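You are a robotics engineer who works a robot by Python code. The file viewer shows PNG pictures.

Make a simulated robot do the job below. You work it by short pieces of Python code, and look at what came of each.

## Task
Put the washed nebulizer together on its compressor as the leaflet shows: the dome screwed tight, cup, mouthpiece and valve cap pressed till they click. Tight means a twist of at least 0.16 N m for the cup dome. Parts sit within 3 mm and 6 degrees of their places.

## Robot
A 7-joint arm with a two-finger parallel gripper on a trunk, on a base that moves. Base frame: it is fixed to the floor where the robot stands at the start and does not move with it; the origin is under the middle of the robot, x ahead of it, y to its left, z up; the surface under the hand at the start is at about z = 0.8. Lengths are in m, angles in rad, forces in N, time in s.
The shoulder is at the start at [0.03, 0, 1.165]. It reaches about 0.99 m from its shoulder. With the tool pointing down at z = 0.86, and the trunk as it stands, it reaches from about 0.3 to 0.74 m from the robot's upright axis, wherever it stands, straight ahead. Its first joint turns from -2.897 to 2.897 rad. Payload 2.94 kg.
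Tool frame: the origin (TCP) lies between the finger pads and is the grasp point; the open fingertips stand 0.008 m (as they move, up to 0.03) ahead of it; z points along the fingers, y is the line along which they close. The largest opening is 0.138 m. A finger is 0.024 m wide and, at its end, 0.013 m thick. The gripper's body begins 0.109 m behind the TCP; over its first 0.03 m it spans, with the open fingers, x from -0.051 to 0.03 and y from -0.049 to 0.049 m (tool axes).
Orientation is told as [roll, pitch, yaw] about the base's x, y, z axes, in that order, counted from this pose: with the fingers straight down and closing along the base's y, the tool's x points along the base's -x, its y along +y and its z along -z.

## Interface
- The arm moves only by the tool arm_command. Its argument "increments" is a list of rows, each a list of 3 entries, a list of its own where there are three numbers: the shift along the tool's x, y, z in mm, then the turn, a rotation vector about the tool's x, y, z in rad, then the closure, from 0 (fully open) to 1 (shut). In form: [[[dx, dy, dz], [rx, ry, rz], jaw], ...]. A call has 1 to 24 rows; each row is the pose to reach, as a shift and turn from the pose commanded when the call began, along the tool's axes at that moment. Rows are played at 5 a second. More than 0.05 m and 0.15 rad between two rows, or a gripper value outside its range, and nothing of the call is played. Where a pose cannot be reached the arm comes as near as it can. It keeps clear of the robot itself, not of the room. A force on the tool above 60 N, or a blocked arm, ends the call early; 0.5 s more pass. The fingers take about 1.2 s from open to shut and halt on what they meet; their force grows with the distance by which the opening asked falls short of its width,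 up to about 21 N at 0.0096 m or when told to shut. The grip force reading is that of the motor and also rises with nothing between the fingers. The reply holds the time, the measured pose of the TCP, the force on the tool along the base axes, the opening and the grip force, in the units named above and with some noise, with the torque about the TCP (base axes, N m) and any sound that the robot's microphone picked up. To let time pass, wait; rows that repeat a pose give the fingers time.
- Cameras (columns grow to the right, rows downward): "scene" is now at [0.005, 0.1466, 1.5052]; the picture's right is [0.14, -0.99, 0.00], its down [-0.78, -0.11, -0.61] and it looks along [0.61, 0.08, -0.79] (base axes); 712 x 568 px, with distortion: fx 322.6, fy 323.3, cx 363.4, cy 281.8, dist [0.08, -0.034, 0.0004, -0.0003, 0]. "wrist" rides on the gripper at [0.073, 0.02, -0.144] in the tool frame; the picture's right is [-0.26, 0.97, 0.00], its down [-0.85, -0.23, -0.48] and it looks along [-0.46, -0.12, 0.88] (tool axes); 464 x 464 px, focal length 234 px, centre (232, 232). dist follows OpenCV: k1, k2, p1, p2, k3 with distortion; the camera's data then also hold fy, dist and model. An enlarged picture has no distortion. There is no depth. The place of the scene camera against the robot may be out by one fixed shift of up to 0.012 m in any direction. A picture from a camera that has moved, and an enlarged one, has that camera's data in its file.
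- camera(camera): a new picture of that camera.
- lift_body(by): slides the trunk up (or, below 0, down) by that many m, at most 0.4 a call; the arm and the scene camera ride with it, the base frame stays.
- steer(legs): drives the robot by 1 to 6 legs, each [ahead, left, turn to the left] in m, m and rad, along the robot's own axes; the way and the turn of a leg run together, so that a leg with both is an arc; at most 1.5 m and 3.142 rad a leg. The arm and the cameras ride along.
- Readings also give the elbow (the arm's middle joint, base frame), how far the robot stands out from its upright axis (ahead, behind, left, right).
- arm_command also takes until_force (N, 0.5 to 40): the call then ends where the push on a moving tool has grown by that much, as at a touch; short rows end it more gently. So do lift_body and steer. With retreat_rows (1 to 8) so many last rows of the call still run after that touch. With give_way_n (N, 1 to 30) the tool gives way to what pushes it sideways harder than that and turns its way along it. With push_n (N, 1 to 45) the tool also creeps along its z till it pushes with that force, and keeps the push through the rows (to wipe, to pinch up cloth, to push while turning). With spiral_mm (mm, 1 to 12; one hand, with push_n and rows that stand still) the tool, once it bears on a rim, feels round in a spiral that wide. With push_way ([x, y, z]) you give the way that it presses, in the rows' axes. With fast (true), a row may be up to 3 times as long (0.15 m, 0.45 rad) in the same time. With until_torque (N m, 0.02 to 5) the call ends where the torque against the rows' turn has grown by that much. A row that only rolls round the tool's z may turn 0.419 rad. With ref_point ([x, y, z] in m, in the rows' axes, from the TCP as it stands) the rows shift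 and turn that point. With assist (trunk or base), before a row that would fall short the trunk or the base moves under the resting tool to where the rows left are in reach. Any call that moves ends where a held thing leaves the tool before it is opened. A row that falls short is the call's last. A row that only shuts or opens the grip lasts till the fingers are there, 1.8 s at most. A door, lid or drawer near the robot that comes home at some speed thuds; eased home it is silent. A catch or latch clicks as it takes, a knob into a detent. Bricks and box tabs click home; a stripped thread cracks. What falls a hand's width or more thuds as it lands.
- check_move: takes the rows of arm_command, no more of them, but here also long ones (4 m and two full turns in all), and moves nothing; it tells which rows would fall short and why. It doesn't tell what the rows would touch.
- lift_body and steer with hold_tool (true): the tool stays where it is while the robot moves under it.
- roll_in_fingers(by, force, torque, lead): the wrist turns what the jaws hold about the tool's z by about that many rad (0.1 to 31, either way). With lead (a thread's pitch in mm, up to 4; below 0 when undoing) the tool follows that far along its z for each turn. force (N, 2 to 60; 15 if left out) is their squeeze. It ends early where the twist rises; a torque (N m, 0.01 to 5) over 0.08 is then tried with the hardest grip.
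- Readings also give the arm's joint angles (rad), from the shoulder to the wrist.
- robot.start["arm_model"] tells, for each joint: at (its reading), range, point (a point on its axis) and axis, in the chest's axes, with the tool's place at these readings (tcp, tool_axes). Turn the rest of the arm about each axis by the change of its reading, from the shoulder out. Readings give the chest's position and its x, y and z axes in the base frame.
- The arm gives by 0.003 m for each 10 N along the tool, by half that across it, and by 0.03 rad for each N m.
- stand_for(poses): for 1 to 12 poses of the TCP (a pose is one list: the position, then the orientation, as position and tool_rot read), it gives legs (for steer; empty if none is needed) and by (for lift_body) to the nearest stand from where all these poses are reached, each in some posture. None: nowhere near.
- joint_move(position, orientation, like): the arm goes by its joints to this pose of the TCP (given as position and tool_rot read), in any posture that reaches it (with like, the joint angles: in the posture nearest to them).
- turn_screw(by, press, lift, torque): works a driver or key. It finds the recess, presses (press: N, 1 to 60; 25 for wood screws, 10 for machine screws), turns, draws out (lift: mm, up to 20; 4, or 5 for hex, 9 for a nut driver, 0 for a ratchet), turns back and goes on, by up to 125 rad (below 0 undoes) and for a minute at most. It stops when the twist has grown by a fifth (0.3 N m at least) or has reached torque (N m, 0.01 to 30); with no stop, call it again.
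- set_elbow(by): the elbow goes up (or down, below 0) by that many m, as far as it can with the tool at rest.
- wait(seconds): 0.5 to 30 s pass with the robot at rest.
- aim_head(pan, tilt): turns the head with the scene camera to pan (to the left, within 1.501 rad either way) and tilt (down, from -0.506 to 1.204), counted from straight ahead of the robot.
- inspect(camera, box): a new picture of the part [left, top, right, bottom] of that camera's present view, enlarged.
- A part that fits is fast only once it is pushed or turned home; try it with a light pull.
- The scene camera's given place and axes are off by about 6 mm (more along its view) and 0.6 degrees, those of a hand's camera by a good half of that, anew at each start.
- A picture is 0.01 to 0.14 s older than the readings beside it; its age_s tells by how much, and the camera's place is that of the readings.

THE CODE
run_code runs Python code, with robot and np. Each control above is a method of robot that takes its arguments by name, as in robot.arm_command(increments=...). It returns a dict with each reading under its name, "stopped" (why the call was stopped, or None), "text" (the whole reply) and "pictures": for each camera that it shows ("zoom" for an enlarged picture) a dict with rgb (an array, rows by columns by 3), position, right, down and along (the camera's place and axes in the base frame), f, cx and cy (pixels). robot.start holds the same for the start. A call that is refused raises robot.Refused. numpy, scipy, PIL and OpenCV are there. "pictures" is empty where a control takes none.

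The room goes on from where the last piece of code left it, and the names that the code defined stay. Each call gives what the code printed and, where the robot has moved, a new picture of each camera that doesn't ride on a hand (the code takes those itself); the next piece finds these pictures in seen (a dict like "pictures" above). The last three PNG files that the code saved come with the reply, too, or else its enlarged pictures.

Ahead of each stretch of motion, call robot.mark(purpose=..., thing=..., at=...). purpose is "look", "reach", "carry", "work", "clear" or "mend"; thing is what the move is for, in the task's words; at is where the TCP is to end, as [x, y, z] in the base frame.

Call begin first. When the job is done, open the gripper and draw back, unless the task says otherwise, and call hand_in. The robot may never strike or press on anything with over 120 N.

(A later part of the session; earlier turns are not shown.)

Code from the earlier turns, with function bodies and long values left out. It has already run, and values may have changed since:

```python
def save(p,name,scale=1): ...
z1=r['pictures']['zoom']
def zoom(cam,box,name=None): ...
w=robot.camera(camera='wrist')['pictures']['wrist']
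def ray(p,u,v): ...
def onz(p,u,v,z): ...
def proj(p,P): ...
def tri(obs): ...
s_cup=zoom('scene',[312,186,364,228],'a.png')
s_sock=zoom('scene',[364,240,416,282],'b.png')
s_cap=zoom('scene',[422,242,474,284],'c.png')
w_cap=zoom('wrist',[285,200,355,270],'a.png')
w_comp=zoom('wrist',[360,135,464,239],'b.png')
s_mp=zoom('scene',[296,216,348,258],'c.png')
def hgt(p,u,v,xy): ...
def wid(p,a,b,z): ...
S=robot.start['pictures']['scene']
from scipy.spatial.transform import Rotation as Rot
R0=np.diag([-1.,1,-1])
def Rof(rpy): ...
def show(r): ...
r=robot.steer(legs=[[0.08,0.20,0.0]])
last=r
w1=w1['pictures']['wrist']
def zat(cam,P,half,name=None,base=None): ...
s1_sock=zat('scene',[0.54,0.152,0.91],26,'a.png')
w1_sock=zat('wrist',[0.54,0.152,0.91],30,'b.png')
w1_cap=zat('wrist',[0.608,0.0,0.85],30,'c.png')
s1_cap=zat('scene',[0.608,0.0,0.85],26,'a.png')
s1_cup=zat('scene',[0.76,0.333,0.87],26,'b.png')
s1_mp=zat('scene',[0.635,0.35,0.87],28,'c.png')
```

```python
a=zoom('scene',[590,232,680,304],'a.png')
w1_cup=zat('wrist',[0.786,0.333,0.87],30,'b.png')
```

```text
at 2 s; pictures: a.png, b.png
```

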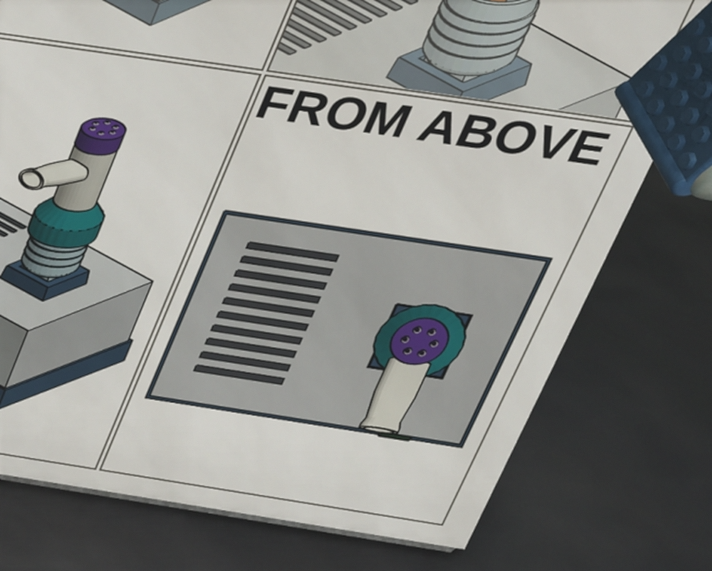

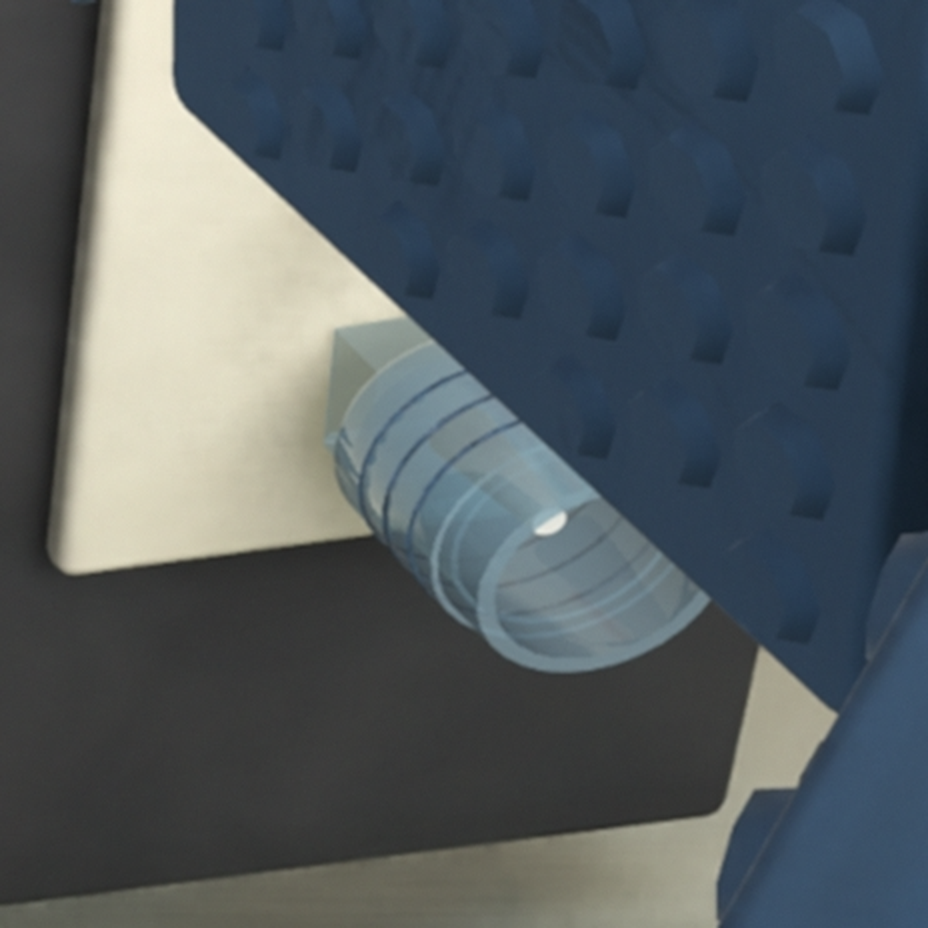

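```python
capo={'s':(s_cap,352.8,267.7),'w':(w_cap,231,238),'s1':(s1_cap,309.5,272),'w1':(w1_cap,584.3/2,471.8/2)}
FL={'s':(s_sock,236.5,324),'w':(w_comp,290,250),'s1':(s1_sock,204.5,340),'w1':(w1_sock,762.5/2,296/2)}
import itertools
for nm,o in (('cap',capo),('FL',FL)):
    for a,b in itertools.combinations(o,2):
        print(nm,a,b,tri([o[a],o[b]]))
print(proj(w1,[0.54,0.152,0.91]),proj(w1_sock,[0.54,0.152,0.91]))
print(proj(w,[0.608 , 0.0009, 0.8505]))
```

```text
cap s w (array([0.6079, 0.0009, 0.8506]), [0.0016964100517971687, 0.0016964100517972236])
cap s s1 (array([ 0.6292, -0.0053,  0.8255]), [0.0003361173377133359, 0.000336117337713536])
cap s w1 (array([0.6189, 0.0061, 0.8382]), [0.008594888458482115, 0.008594888458482055])
cap w s1 (array([0.6147, 0.0038, 0.8435]), [0.0003307919367988615, 0.0003307919367988439])
cap w w1 (array([0.6325, 0.0114, 0.8151]), [0.0003901959682985568, 0.0003901959682987497])
cap s1 w1 (array([0.6052, 0.015 , 0.8614]), [0.00449430040490963, 0.004494300404909615])
FL s w (array([0.5239, 0.174 , 0.9113]), [0.0020093784108761365, 0.0020093784108763096])
FL s s1 (array([0.5348, 0.1739, 0.8962]), [0.00026149304839283603, 0.00026149304839279234])
FL s w1 (array([0.5247, 0.1792, 0.9129]), [0.006906690742554485, 0.006906690742554694])
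FL w s1 (array([0.5267, 0.1772, 0.9086]), [0.0006417485522147039, 0.0006417485522143333])
FL w w1 (array([0.5374, 0.192 , 0.8892]), [0.0006463882272112577, 0.0006463882272113751])
FL s1 w1 (array([0.5226, 0.1816, 0.9187]), [0.003982094837633524, 0.0039820948376337395])
[296.3721 187.904 ] [234.9294 231.2781]
[319.3845 235.3417]
at 2 s; pictures: none, as the robot has not moved
```

```python
wfL=zoom('wrist',[50,220,170,340]); save(wfL,'a.png',2)
wfR=zoom('wrist',[322,162,442,282]); save(wfR,'b.png',2)
sf=zoom('scene',[545,150,712,284],'c.png')
```

```text
at 2 s; pictures: a.png, b.png, c.png
```

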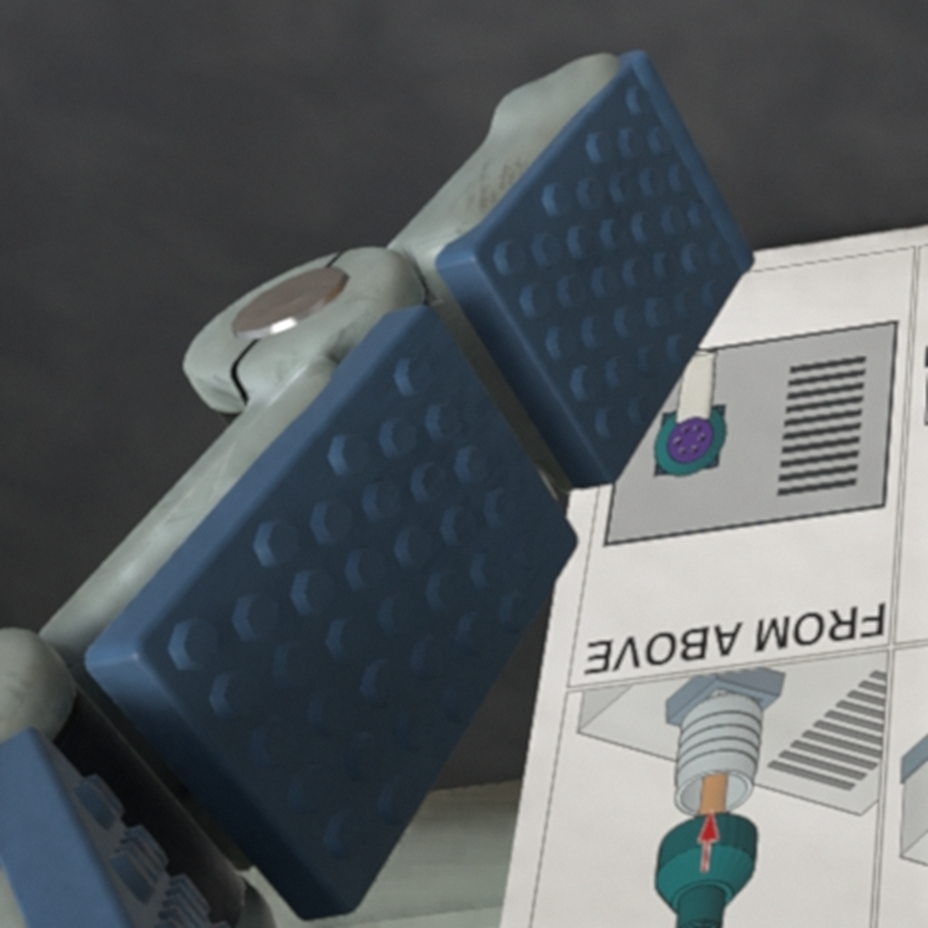

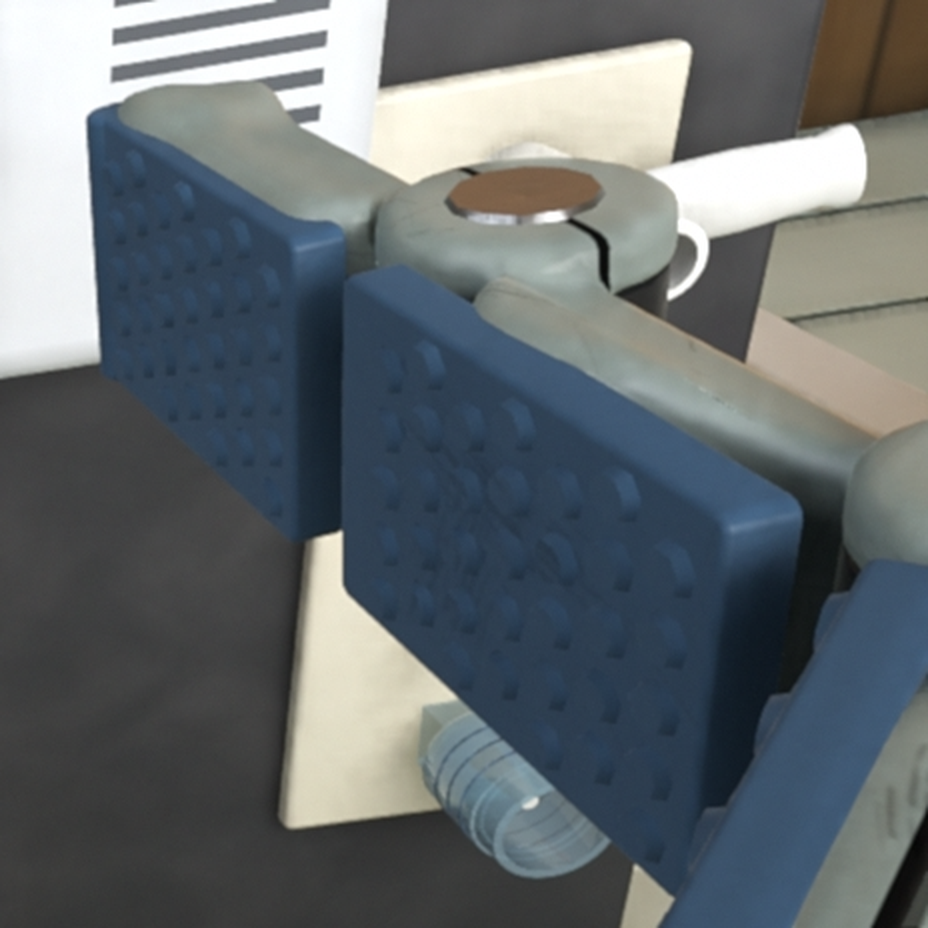

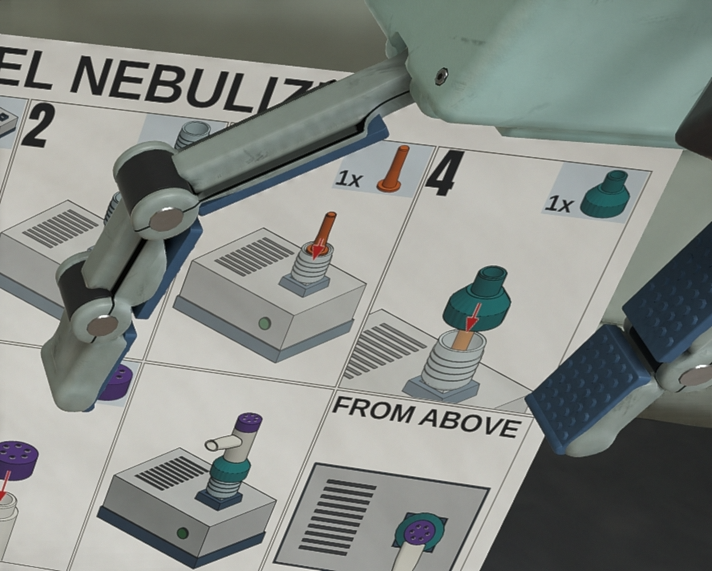

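```python
from scipy.optimize import least_squares
a_,t_=0.2662,0.4950
Mr=np.array([-np.sin(a_),np.cos(a_),0]);Ma=np.array([-np.sin(t_)*np.cos(a_),-np.sin(t_)*np.sin(a_),np.cos(t_)]);Md=np.cross(Ma,Mr)
MR=np.stack([Mr,Md,Ma],1);MP=np.array([0.0731,0.0199,-0.1437])
def camR(p):
    R=np.stack([p['right'],p['down'],p['along']],1).astype(float);U,_,V=np.linalg.svd(R);return U@V
def toolpose(pw):
    R=camR(pw)@MR.T; return np.array(pw['position'])-R@MP,R
def iswrist(p): return p['rgb'].shape[0]==p['rgb'].shape[1]
CAL=np.zeros(12)
def cor(p,cal=None):
    cal=CAL if cal is None else cal
    c=cal[:6] if iswrist(p) else cal[6:12]
    R=camR(p);q=dict(p);q['position']=np.array(p['position'])+R@c[:3]
    R2=R@Rot.from_rotvec(c[3:]).as_matrix();q['right'],q['down'],q['along']=R2.T
    return q
WO=[] # world obs: name,pic,u,v,sigma px
def add(n,p,u,v,s=1.0,k=1): WO.append((n,p,(u+.5)/k-.5,(v+.5)/k-.5,s))
for n,(u,v) in zip(['BL','BR','FR','FL','FLb','FRb','hole'],[(275.5,166),(486.5,199),(452.5,359),(236.5,324),(227.5,368),(451.5,406),(358.3,302.7)]): add(n,s_sock,u,v)
for n,(u,v) in zip(['BL','BR','FR','FL','FLb','FRb','hole'],[(213.5,149),(457.5,190),(456,385),(204.5,340),(181,385),(443.5,431),(314.3,305.5)]): add(n,s1_sock,u,v)
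for n,(u,v) in zip(['BL','BR','FR','FL','FLb','FRb','hole'],[(765,615),(438,668),(421,357),(762.5,296),(741,262),(390,323),(570,457)]): add(n,w1_sock,u,v,0.7,2)
add('FL',w_comp,290,250);add('FLb',w_comp,274,239)
add('cap',s_cap,352.8,267.7);add('cap',w_cap,231,238,.5);add('cap',s1_cap,309.5,272);add('cap',w1_cap,584.3,471.8,.5,2)
add('cupFR',s_cup,396,362,1.5);add('cupFR',s1_cup,372.5,326,1.5);add('cupFR',w1_cup,334,328,1.,2)
add('cuptop',s_cup,341.5,133);add('cuptop',s1_cup,342.5,93.5)
add('noztop',s_cup,307,291,1.5);add('noztop',s1_cup,335.5,272,1.5)
add('dometop',s_mp,486,89);add('dometop',s1_mp,449.5,70)
add('mptop',s_mp,325,282);add('mptop',s1_mp,346,287)
# tool features: name, sx, sy, pic, toolpose, u, v
TO=[]
tp1=toolpose(w1)
def addt(n,sx,sy,p,tp,u,v,s=1.5,k=1): TO.append((n,sx,sy,p,tp,(u+.5)/k-.5,(v+.5)/k-.5,s))
addt('piv',1,-1,wfL,tp1,290,301,1,2);addt('piv',1,1,wfR,tp1,525,192,1,2);addt('piv',1,1,sf,tp1,102,326,1);addt('piv',1,-1,sf,tp1,697,374,1.5)
for n,sx,u,v in [('tip',1,643,52),('tip',-1,755,262),('root',1,474,260),('root',-1,613,484),('mt',1,428,306),('mt',-1,578,541),('mr',1,137,660),('mr',-1,352,913)]: addt(n,sx,-1,wfL,tp1,u,v,2,2)
for n,sx,u,v in [('tip',1,88,116),('tip',-1,102,372),('root',1,293,241),('root',-1,296,541),('mt',1,345,283),('mt',-1,343,590),('mr',1,727,527)]: addt(n,sx,1,wfR,tp1,u,v,2,2)
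for n,sx,u,v in [('tip',-1,526,399),('tip',1,558,456),('root',-1,611,324),('root',1,647,373)]: addt(n,sx,-1,sf,tp1,u,v,2.5)
TINIT={'piv':[.014,.08,-.025],'tip':[.012,.069,.008],'root':[.012,.069,-.02],'mt':[.012,.069,-.025],'mr':[.012,.069,-.06]}
TPRI=[('tip',1,0.0693,0.0006),('root',1,0.0693,0.0006),('tip',2,0.008,0.0012)]
WPRI=[]
def BA(verbose=True):
    global CAL,PTS,TPT
    wn=sorted({o[0] for o in WO});tn=sorted({o[0] for o in TO})
    keys=sorted({tuple(np.round(o[1]['position'],4)) for o in WO})
    x0=[CAL]+[tri([(cor(o[1]),o[2],o[3]) for o in WO if o[0]==n])[0] for n in wn]+[TINIT[n] for n in tn]+[np.zeros(6*len(keys))]
    x0=np.concatenate(x0)
    def un(x):
        W={n:x[12+3*i:15+3*i] for i,n in enumerate(wn)};k=12+3*len(wn)
        T={n:x[k+3*i:k+3*i+3] for i,n in enumerate(tn)};k+=3*len(tn)
        return W,T,x[k:].reshape(-1,6)
    def f(x):
        W,T,N=un(x);res=[];cache={}
        for n,p,u,v,s in WO:
            if id(p) not in cache:
                e=N[keys.index(tuple(np.round(p['position'],4)))]
                cache[id(p)]=cor(p,x[:12]+np.r_[e,e])
            res+=list((proj(cache[id(p)],W[n])-[u,v])/s)
        cache={}
        for n,sx,sy,p,tp,u,v,s in TO:
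            if id(p) not in cache: cache[id(p)]=cor(p,x[:12])
            res+=list((proj(cache[id(p)],tp[0]+tp[1]@(T[n]*[sx,sy,1]))-[u,v])/s)
        res+=list(x[:12]/np.array([.003]*3+[.006]*3+[.008]*3+[.01]*3))
        res+=list((N/np.array([.0003]*3+[.0005]*3)).ravel())
        for n,i,m,s in TPRI: res.append((T[n][i]-m)/s)
        for n,i,m,s in WPRI: res.append((W[n][i]-m)/s)
        return np.array(res)
    sol=least_squares(f,x0,loss='soft_l1',x_scale=0.001)
    CAL=sol.x[:12];PTS,TPT,N=un(sol.x)
    sd=np.sqrt(np.diag(np.linalg.inv(sol.jac.T@sol.jac)));SW,ST,_=un(sd)
    if verbose:
        print('cal',CAL,'\nsd',sd[:12],'rms',np.sqrt(np.mean(sol.fun**2)))
        for n in wn: print(n,PTS[n],SW[n])
        for n in tn: print('T',n,TPT[n],ST[n])
        r=sol.fun[:2*(len(WO)+len(TO))].reshape(-1,2)
        for o,e in zip(WO+TO,r):
            if np.abs(e).max()>2: print('big',o[0],o[-3:-1],e)
BA()
```

```text
cal [-0.0011  0.0038  0.0073 -0.0022  0.0055 -0.0048 -0.0067 -0.0037  0.0116
 -0.0005 -0.0106  0.004 ] 
sd [0.0004 0.0009 0.0015 0.0043 0.0023 0.0009 0.0022 0.0023 0.0019 0.0041
 0.0033 0.0015] rms 0.5555154570756946
BL [0.5825 0.1869 0.8881] [0.0015 0.0009 0.0019]
BR [0.5789 0.147  0.8882] [0.0015 0.0009 0.0018]
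FL [0.5424 0.1903 0.888 ] [0.0015 0.0009 0.0018]
FLb [0.5416 0.1914 0.8762] [0.0015 0.0009 0.0018]
FR [0.5392 0.1503 0.8877] [0.0014 0.0008 0.0018]
FRb [0.5381 0.1494 0.8761] [0.0015 0.0009 0.0018]
cap [0.6391 0.0115 0.8131] [0.0018 0.0011 0.0021]
cupFR [0.8113 0.3466 0.8081] [0.0024 0.0015 0.0027]
cuptop [0.8247 0.3581 0.8624] [0.0026 0.0014 0.0028]
dometop [0.7131 0.3537 0.8529] [0.0023 0.0013 0.0026]
hole [0.5607 0.1687 0.8762] [0.0015 0.0009 0.0018]
mptop [0.6352 0.3698 0.8688] [0.002  0.0012 0.0024]
noztop [0.7709 0.3557 0.8612] [0.0027 0.0014 0.0029]
T mr [ 0.0113  0.0713 -0.0648] [0.0002 0.0006 0.0014]
T mt [ 0.0115  0.0704 -0.0317] [0.0002 0.0005 0.0014]
T piv [ 0.0128  0.0833 -0.0278] [0.0004 0.0005 0.0015]
T root [ 0.0114  0.0703 -0.0251] [0.0002 0.0005 0.0014]
T tip [0.0119 0.0693 0.0077] [0.0002 0.0004 0.0012]
big tip (558.0, 456.0) [-0.0879 -2.2897]
big root (647.0, 373.0) [-2.1677  0.6707]
at 2 s; pictures: none, as the robot has not moved
```

```python
def pose():
    p=robot.camera(camera='wrist')['pictures']['wrist']; return toolpose(p)
def rpy(R): return Rot.from_matrix(R@R0.T).as_euler('xyz')
JAW=0.0
def torows(ref,poses):
    P,R=ref;rows=[]
    for p,Rr,j in poses:
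        rows.append([[float(x) for x in R.T@(np.array(p)-P)*1000],[float(x) for x in Rot.from_matrix(R.T@Rr).as_rotvec()],float(np.clip(j,0,1))])
    return rows
a=onz(cor(s1_cup),264,315,0.8081);b=onz(cor(s1_cup),372.5,326,0.8081);print(a,b,np.linalg.norm(a-b),np.arctan2(-(a-b)[0],(a-b)[1]))
a=onz(cor(s_cup),342,356,0.8081);b=onz(cor(s_cup),396,362,0.8081);print(a,b,np.arctan2(-(a-b)[0],(a-b)[1]))
a=onz(cor(w1_cup),408/2,316/2,0.8081);b=onz(cor(w1_cup),334/2,328/2,0.8081);print(a,b,np.arctan2(-(a-b)[0],(a-b)[1]))
S1=seen['scene'] if 'scene' in seen else robot.camera(camera='scene')['pictures']['scene']
print('leaflet TL',tri([(cor(z1),84,52),(cor(S1),503,155)]),'BL',onz(cor(z1),24,433,0.802),'BR',onz(cor(z1),541,513,0.802))
print('leg',onz(cor(S),318,420,0),onz(cor(S1),360,447,0),'table back corner',onz(cor(S1),379,207,0.8))
ref=pose();print(ref[0],rpy(ref[1]))
for tilt in (0,0.1,0.14,0.18):
    rows=torows(ref,[([0.825,0.358,0.93],Rof([0,-tilt,0]),0.5),([0.825,0.358,0.85],Rof([0,-tilt,0]),0.5)])
    print(tilt,robot.check_move(increments=rows)['text'])
```

```text
[0.8117 0.3705 0.8081] [0.8112 0.3464 0.8081] 0.024061960476519758 -0.018832130013917404
[0.812  0.3599 0.8081] [0.8115 0.3469 0.8081] -0.038923122399298335
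[0.8125 0.3588 0.8081] [0.8118 0.347  0.8081] -0.05888718519681232
leaflet TL (array([0.8405, 0.1287, 1.0645]), [0.0003321864358100272, 0.0003321864358102044]) BL [0.6912 0.1425 0.802 ] BR [ 0.6552 -0.279   0.802 ]
leg [0.3798 0.4225 0.    ] [0.3805 0.4226 0.    ] table back corner [0.9446 0.4251 0.8   ]
[0.4582 0.0554 1.1714] [-0.0013 -0.     -0.0016]
0 would fall short: row 1, 2 (row 1: joint 4 at its end (1 is at the shoulder); short by 0.026 m and 0.0 rad; no clear posture reaches the last pose from here; it does with the base 0.1 m ahead and 0.0 to the left; it does with the tool turned by [0.367, -0.367, 0.0] rad about the base axes; with assist the robot looks for a place from which the rows are in reach)
0.1 every row is in reach
0.14 every row is in reach
0.18 every row is in reach
at 2 s; pictures: scene
```

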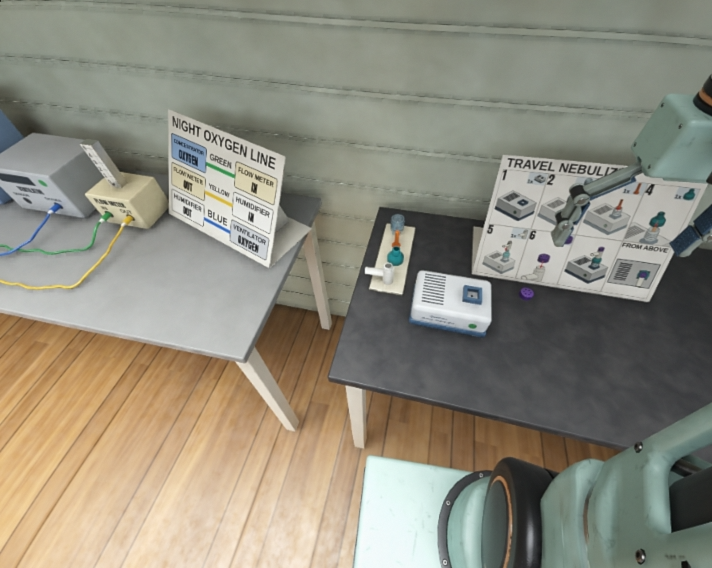

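```python
from scipy.spatial.transform import Slerp
def path(ref,pts,R1,j1=None,step=0.04,rstep=0.13,nmin=2,blend=0.04,rspan=(0,1),jspan=(0,1)):
    P0,Ra=ref;j0=JAW;j1=JAW if j1 is None else j1
    W=[np.array(P0,float)]+[np.array(p,float) for p in pts]
    C=[W[0]]
    for i in range(1,len(W)-1):
        a,b,c=W[i-1],W[i],W[i+1];la=np.linalg.norm(b-a);lc=np.linalg.norm(c-b)
        A=b+(a-b)/la*min(blend,la*.5);B=b+(c-b)/lc*min(blend,lc*.5)
        C+=[(1-t)**2*A+2*t*(1-t)*b+t*t*B for t in np.linspace(0,1,12)]
    C.append(W[-1]);C=np.array(C);s=np.r_[0,np.cumsum(np.linalg.norm(np.diff(C,axis=0),axis=1)+1e-9)]
    ang=np.linalg.norm(Rot.from_matrix(Ra.T@R1).as_rotvec())/(rspan[1]-rspan[0])
    n=int(max(nmin,np.ceil(1.25*s[-1]/step),np.ceil(1.25*ang/rstep)))
    def ease(t,e=0.2):
        v=1/(1-e)
        return v*t*t/(2*e) if t<e else (1-v*(1-t)**2/(2*e) if t>1-e else v*(t-e/2))
    sl=Slerp([0,1],Rot.from_matrix([Ra,R1]));out=[]
    for k in range(1,n+1):
        u=ease(k/n);p=np.array([np.interp(u*s[-1],s,C[:,i]) for i in range(3)])
        fr=np.clip((u-rspan[0])/(rspan[1]-rspan[0]),0,1);fj=np.clip((u-jspan[0])/(jspan[1]-jspan[0]),0,1)
        out.append((p,sl(fr).as_matrix(),j0+(j1-j0)*fj))
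    return out
def play(ref,poses,**kw):
    global JAW,last
    r=robot.arm_command(increments=torows(ref,poses),**kw);JAW=poses[-1][2];last=r;show(r)
    P,R=pose();print('  pose',P,rpy(R));return r
def go(pts,R1=None,j=None,kw={},**pk):
    ref=pose();return play(ref,path(ref,pts,ref[1] if R1 is None else R1,j,**pk),**kw)
Rc=Rof([0,-0.16,-0.03])
robot.mark(purpose='reach',thing='cup',at=[0.825,0.358,0.925])
r=go([[0.80,0.345,1.0],[0.825,0.358,0.925]],Rc,0.55,step=0.045,blend=0.08)
w2=robot.camera(camera='wrist')['pictures']['wrist'];save(w2,'a.png',2);tp2=toolpose(w2)
w2_cup=zat('wrist',[0.825,0.358,0.845],40,'b.png',cor(w2))
s2_cup=zat('scene',[0.825,0.358,0.89],36,'c.png',cor(robot.camera(camera='scene')['pictures']['scene']))
```

```text
{'stopped': None, 'time': 6.2, 'position': [0.8265, 0.3587, 0.9252], 'tool_rot': [0.005, -0.158, -0.027], 'ft_force': [-0.2, -1.0, 0.4], 'moment': [0.0, 0.0, -0.02], 'width': 0.0628, 'finger_force': 0.1, 'joint angles': [-0.253, 1.204, -0.049, 0.658, 0.01, 1.126, 0.262]}
  >> joints allow a turn about the tool's z of: [2.967, -3.491]
  pose [0.8262 0.3583 0.9259] [ 0.0043 -0.1569 -0.0277]
at 6 s; pictures: scene, a.png, b.png, c.png
```

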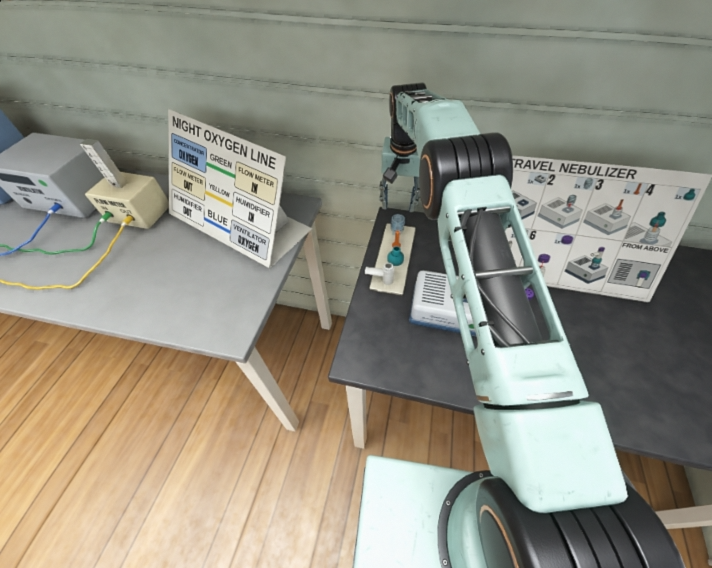

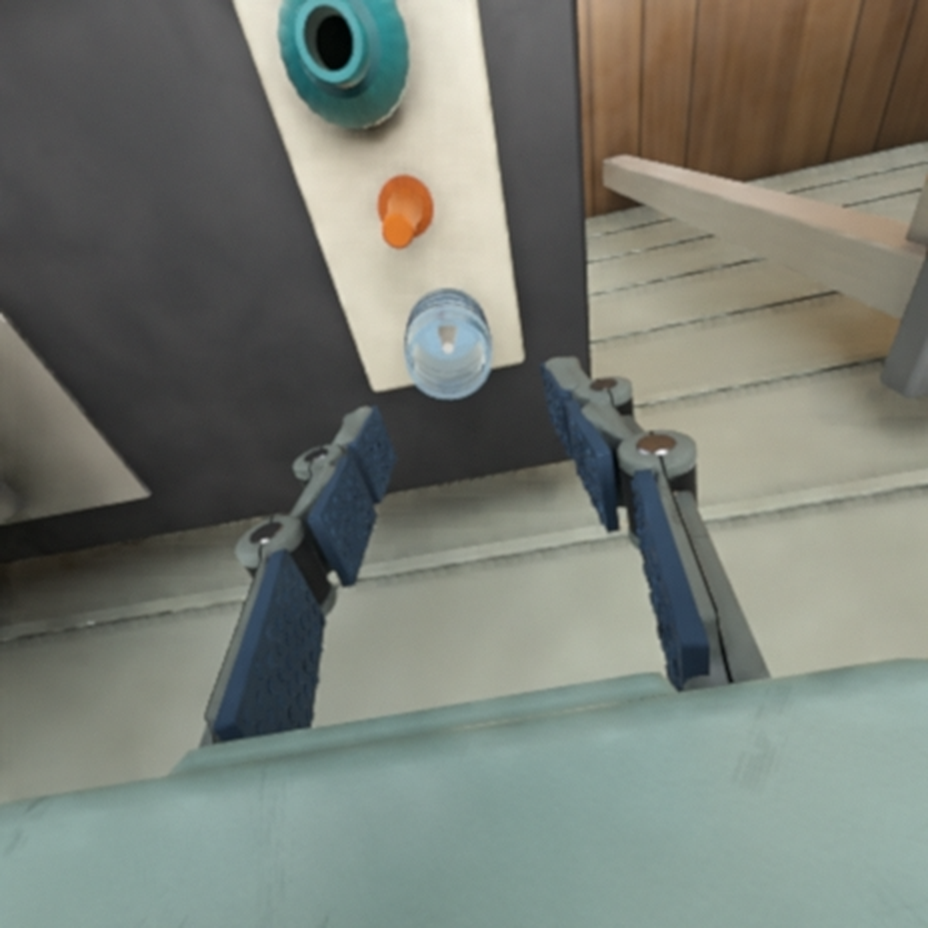

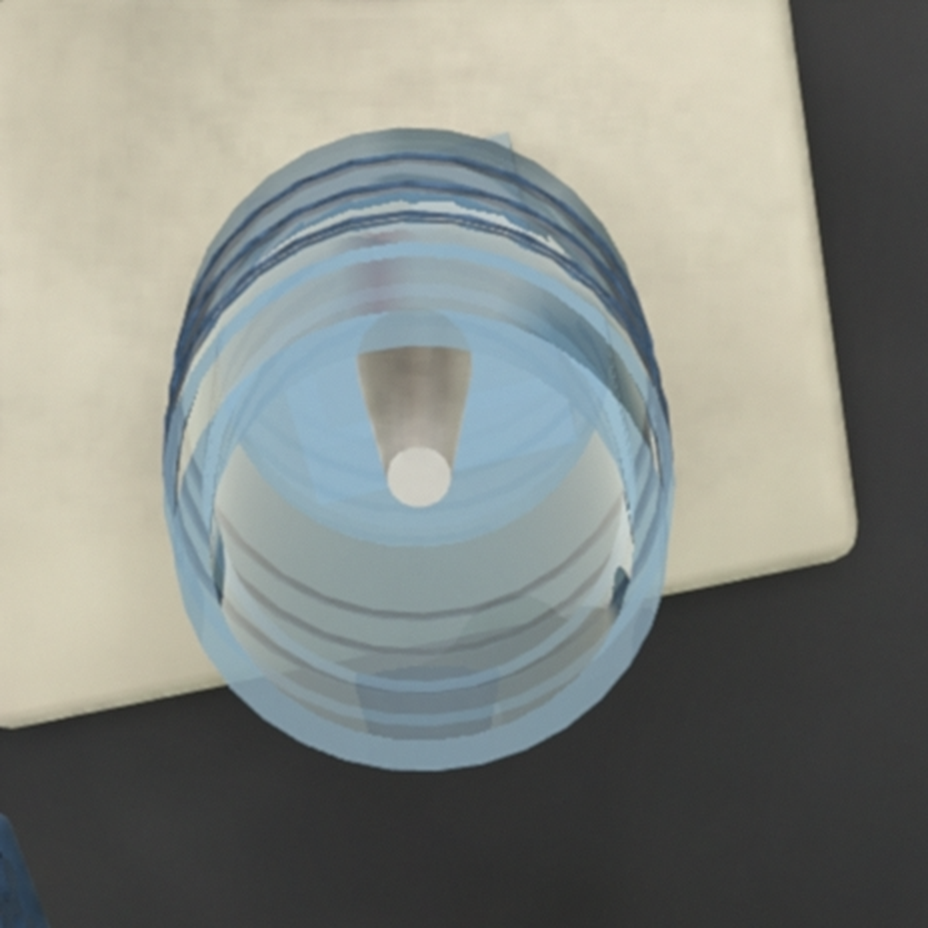

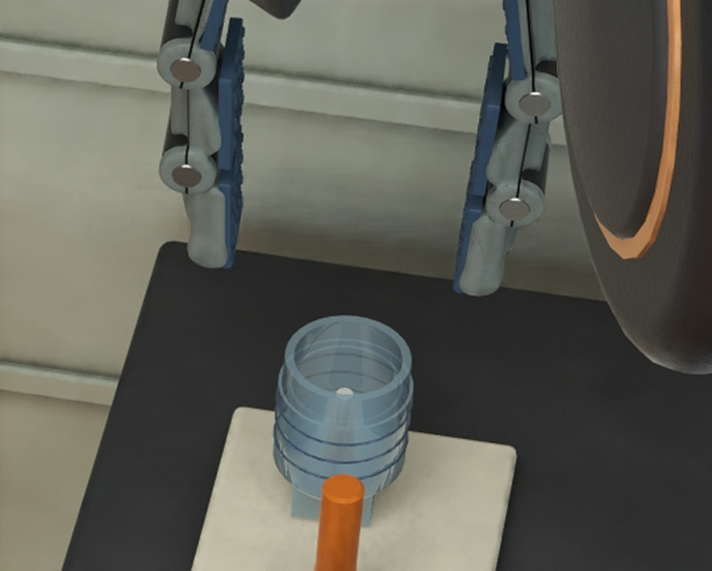

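```python
w2_noz=zoom('wrist',[172,76,232,136]);save(w2_noz,'a.png',2)
w2_dome=zoom('wrist',[134,0,210,76]);save(w2_dome,'b.png',2)
w2_f=zoom('wrist',[115,110,355,350]);save(w2_f,'c.png',2)
```

```text
at 6 s; pictures: a.png, b.png, c.png
```

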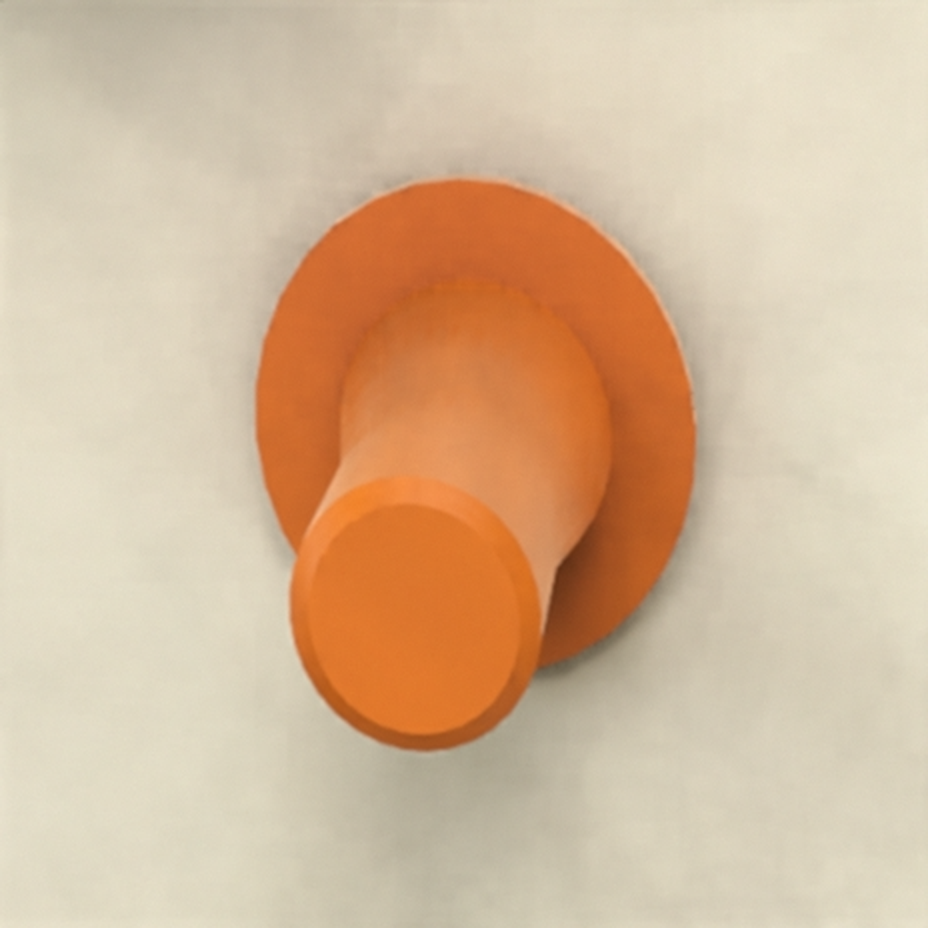

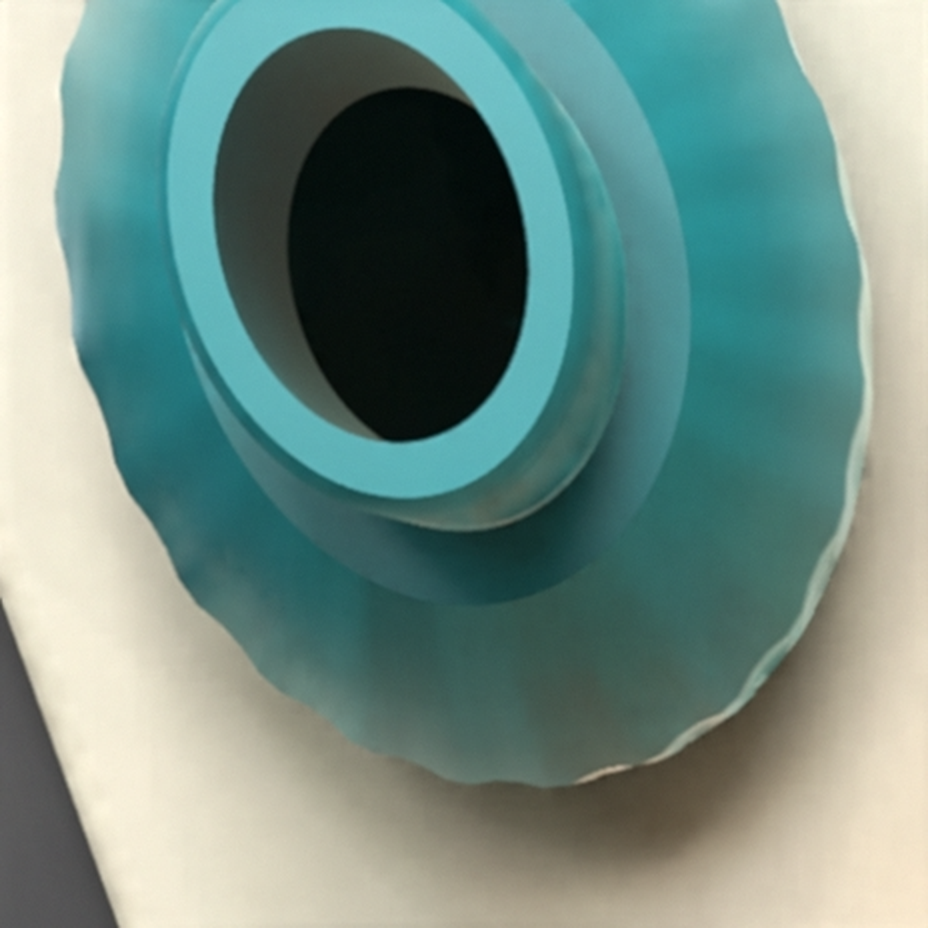

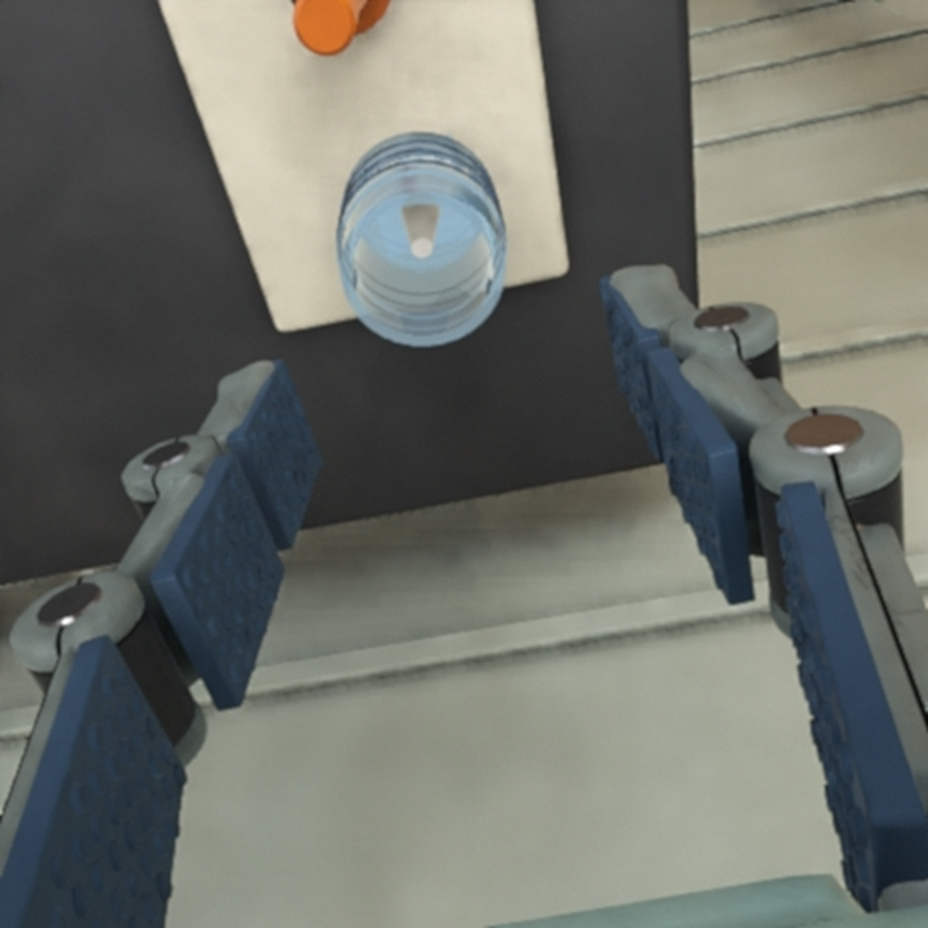

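```python
add('noztop',w2_noz,413.5,619,1,2);add('dometop',w2_dome,371,240,1.5,2)
add('cuptop',w2_cup,421,537,1.5,2);add('cuptop',s2_cup,348.3,357.5)
add('pin',w2_cup,419,477,.7,2);add('pin',s1_cup,337.5,142,1.5);add('pin',s_cup,345,183.5,1.5);add('pin',w1_cup,550,521,1,2)
add('cupFL',w2_cup,509,133,1,2);add('cupFL',s1_cup,264,315,1.5)
TINIT.update({'piv2':[.013,.045,-.005],'pivb2':[.013,.045,-.045],'tip2':[.012,.031,.028]})
addt('piv2',1,-1,w2_f,tp2,166,453,.7,2);addt('piv2',1,1,w2_f,tp2,722,316,.7,2);addt('piv2',1,1,s2_cup,tp2,185.5,176,1);addt('piv2',1,-1,s2_cup,tp2,514,210,1)
addt('pivb2',1,-1,w2_f,tp2,70,603,.7,2);addt('pivb2',1,1,w2_f,tp2,824,432,.7,2);addt('pivb2',1,1,s2_cup,tp2,185.5,70,1);addt('pivb2',1,-1,s2_cup,tp2,534.5,105,1)
addt('tip2',1,-1,w2_f,tp2,284,362,1.2,2);addt('tip2',-1,-1,w2_f,tp2,323,463,1.2,2);addt('tip2',1,1,w2_f,tp2,601,282,1.2,2)
TPRI.append(('tip2',1,0.0317,0.0006))
BA()
d=PTS['cupFL']-PTS['cupFR'];print('cup yaw',np.arctan2(-d[0],d[1]),np.linalg.norm(d))
for n in('cupFL','cupFR'):
    d=PTS[n]-PTS['pin'];print(n,np.degrees(np.arctan2(d[1],d[0])),np.linalg.norm(d[:2]))
```

```text
cal [-0.0004  0.0034  0.0083 -0.0042  0.0016 -0.0047 -0.006  -0.0038  0.0156
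 -0.0006 -0.0072  0.0034] 
sd [0.0002 0.0007 0.0013 0.0014 0.0012 0.0007 0.0014 0.0013 0.0013 0.0011
 0.0017 0.0012] rms 0.5937638711745706
BL [0.5827 0.1844 0.8881] [0.0007 0.0004 0.0016]
BR [0.5791 0.1447 0.8884] [0.0007 0.0004 0.0016]
FL [0.5428 0.1878 0.888 ] [0.0006 0.0004 0.0016]
FLb [0.5421 0.189  0.8762] [0.0006 0.0004 0.0016]
FR [0.5396 0.1481 0.8879] [0.0006 0.0004 0.0016]
FRb [0.5384 0.1471 0.8763] [0.0007 0.0004 0.0016]
cap [0.639  0.0093 0.8138] [0.0008 0.0005 0.0017]
cupFL [0.8132 0.367  0.8062] [0.0008 0.0004 0.0018]
cupFR [0.8113 0.3429 0.8076] [0.0013 0.0005 0.0019]
cuptop [0.8226 0.3545 0.8633] [0.0011 0.0003 0.0018]
dometop [0.7132 0.3502 0.8525] [0.0006 0.0003 0.0016]
hole [0.561  0.1663 0.8764] [0.0006 0.0004 0.0016]
mptop [0.6356 0.3664 0.8682] [0.0011 0.0004 0.0019]
noztop [0.7696 0.3519 0.8618] [0.0006 0.0003 0.0016]
pin [0.8239 0.3546 0.8485] [0.0008 0.0003 0.0017]
T mr [ 0.0113  0.071  -0.0643] [0.0002 0.0004 0.0014]
T mt [ 0.0115  0.07   -0.0314] [0.0002 0.0004 0.0014]
T piv [ 0.0128  0.0828 -0.0276] [0.0003 0.0003 0.0014]
T piv2 [ 0.0131  0.0452 -0.0073] [0.0004 0.0002 0.0016]
T pivb2 [ 0.0129  0.0462 -0.047 ] [0.0004 0.0002 0.0015]
T root [ 0.0114  0.07   -0.0248] [0.0002 0.0004 0.0014]
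T tip [0.0118 0.0689 0.0077] [0.0002 0.0004 0.0012]
T tip2 [0.0115 0.0314 0.0275] [0.0003 0.0003 0.0015]
big tip (558.0, 456.0) [-0.4692 -2.2454]
big root (647.0, 373.0) [-2.528   0.8221]
cup yaw -0.07754153129014611 0.02420962914169492
cupFL 130.8226194143075 0.016462824661313012
cupFR -137.36105056167318 0.017174102921549774
at 6 s; pictures: none, as the robot has not moved
```

```python
sc=cor(robot.camera(camera='scene')['pictures']['scene'])
s2_foot=zat('scene',[0.812,0.355,0.812],10,'a.png',sc)
w2_foot=zat('wrist',[0.812,0.355,0.808],18,'b.png',cor(w2))
```

```text
at 6 s; pictures: a.png, b.png
```

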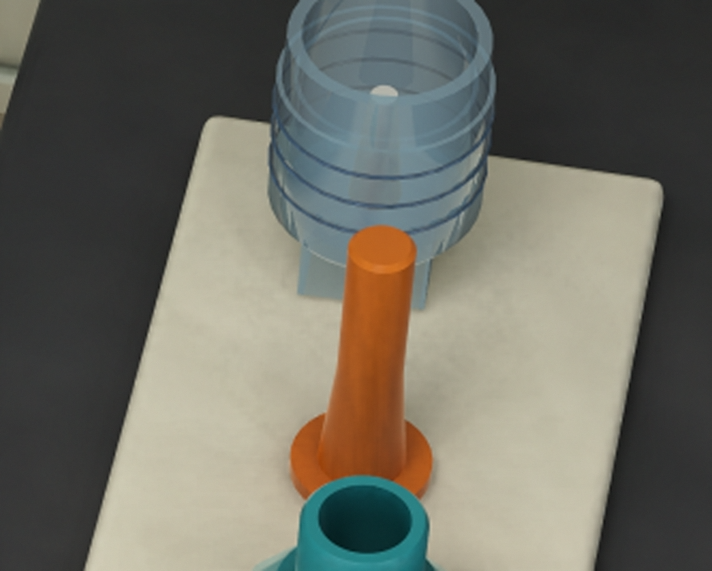

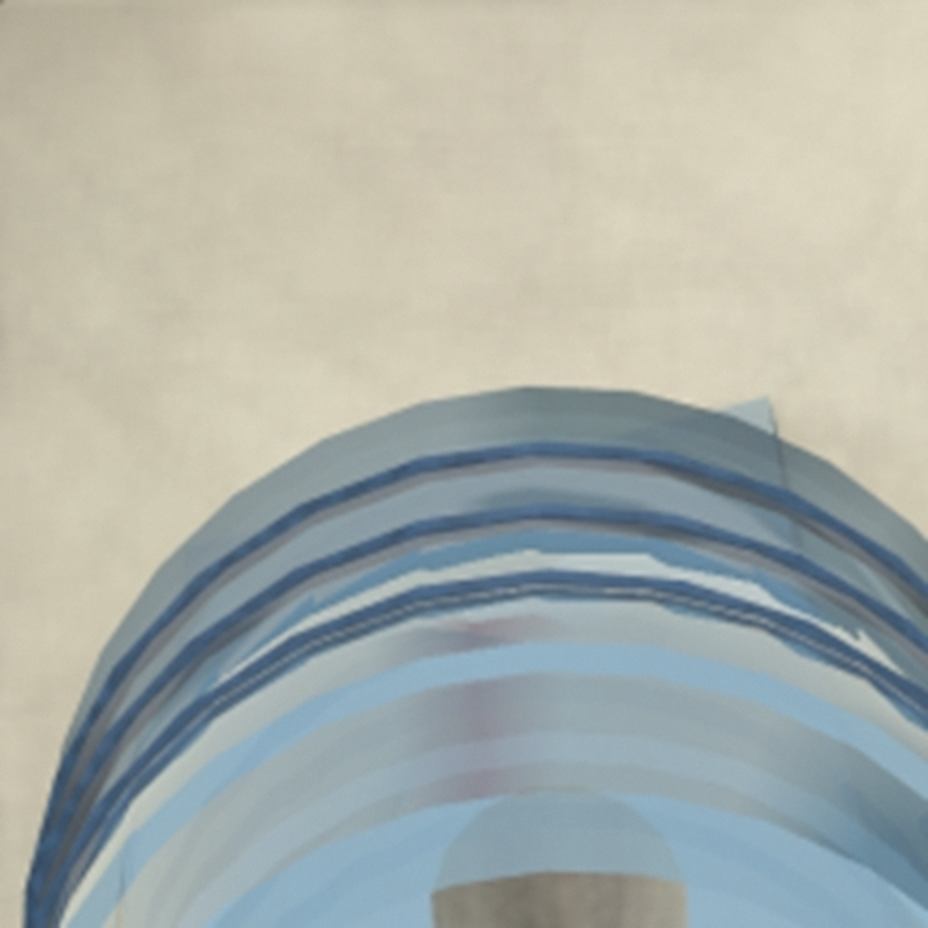

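```python
def yawof(p,a,b,z,k=1):
    A=onz(cor(p),a[0]/k,a[1]/k,z);B=onz(cor(p),b[0]/k,b[1]/k,z);d=A-B;return A,B,np.linalg.norm(d),np.arctan2(-d[0],d[1])
print(yawof(s2_foot,(298,296),(427,310),0.807))
print(yawof(w2_foot,(769,397),(630,438),0.807,2))
for uv in [(322,440),(420,404),(530,386),(635,391),(830,465),(232,497)]:
    P=onz(cor(w2_foot),uv[0]/2,uv[1]/2,0.821);d=P-PTS['pin'];a=np.degrees(np.arctan2(d[1],d[0]));print(a,(a+5.6+3)%11.25-5.6-3,np.linalg.norm(d[:2]))
print('tray edge',yawof(w2_cup,(835,560),(20,727),0.806,2))
d=PTS['FL']+PTS['BL']-PTS['FR']-PTS['BR'];e=PTS['BL']+PTS['BR']-PTS['FL']-PTS['FR'];print('sock yaw',np.arctan2(-d[0],d[1]),np.arctan2(e[1],e[0]))
```

```text
(array([0.8127, 0.3667, 0.807 ]), array([0.8121, 0.3424, 0.807 ]), np.float64(0.024307591031343844), np.float64(-0.027031547241587316))
(array([0.8128, 0.3672, 0.807 ]), array([0.8127, 0.3615, 0.807 ]), np.float64(0.0057611217172582), np.float64(-0.017200138185010712))
-170.11283900113153 -1.3628390011315386 0.019007928098342217
177.9793285651497 -2.020671434850305 0.0189112581397354
165.30541860985682 -3.44458139014319 0.018934870940517337
153.4016359748383 -4.0983640251616915 0.01899561797557339
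129.62404606219533 -5.375953937804672 0.019141611098746025
-157.92061818940894 -0.42061818940894646 0.019128151600925392
tray edge (array([0.8621, 0.3863, 0.806 ]), array([0.855 , 0.3033, 0.806 ]), np.float64(0.0833255680778061), np.float64(-0.08552001692578783))
sock yaw -0.08584120354967499 -0.08595475628599349
at 6 s; pictures: none, as the robot has not moved
```

```python
Rc=Rof([0,-0.16,-0.035])
G=[0.8208,0.3547,0.858]
robot.mark(purpose='reach',thing='cup',at=G)
ref=pose();ps=path(ref,[G],Rc,0.62,step=0.022)
ps+=[(np.array(G),Rc,0.68),(np.array(G),Rc,0.73),(np.array(G),Rc,0.85)]
r=play(ref,ps)
w3=robot.camera(camera='wrist')['pictures']['wrist'];tp3=toolpose(w3)
w3_cup=zat('wrist',[0.8235,0.3546,0.85],60,'b.png',cor(w3))
s3_cup=zat('scene',[0.8235,0.3546,0.85],28,'c.png',cor(robot.camera(camera='scene')['pictures']['scene']))
```

```text
{'stopped': None, 'time': 8.6, 'position': [0.8194, 0.3551, 0.8569], 'tool_rot': [-0.001, -0.166, -0.036], 'ft_force': [-0.3, -0.1, -0.1], 'moment': [0.02, 0.02, -0.02], 'width': 0.0398, 'finger_force': 20.7, 'joint angles': [-0.253, 1.26, -0.054, 0.747, 0.009, 0.976, 0.272]}
  >> mean force: [0.11, -0.38, 0.23]
  >> joints allow a turn about the tool's z of: [2.967, -3.491]
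  pose [0.8202 0.3541 0.8577] [-0.0002 -0.1656 -0.0346]
at 9 s; pictures: scene, b.png, c.png
```

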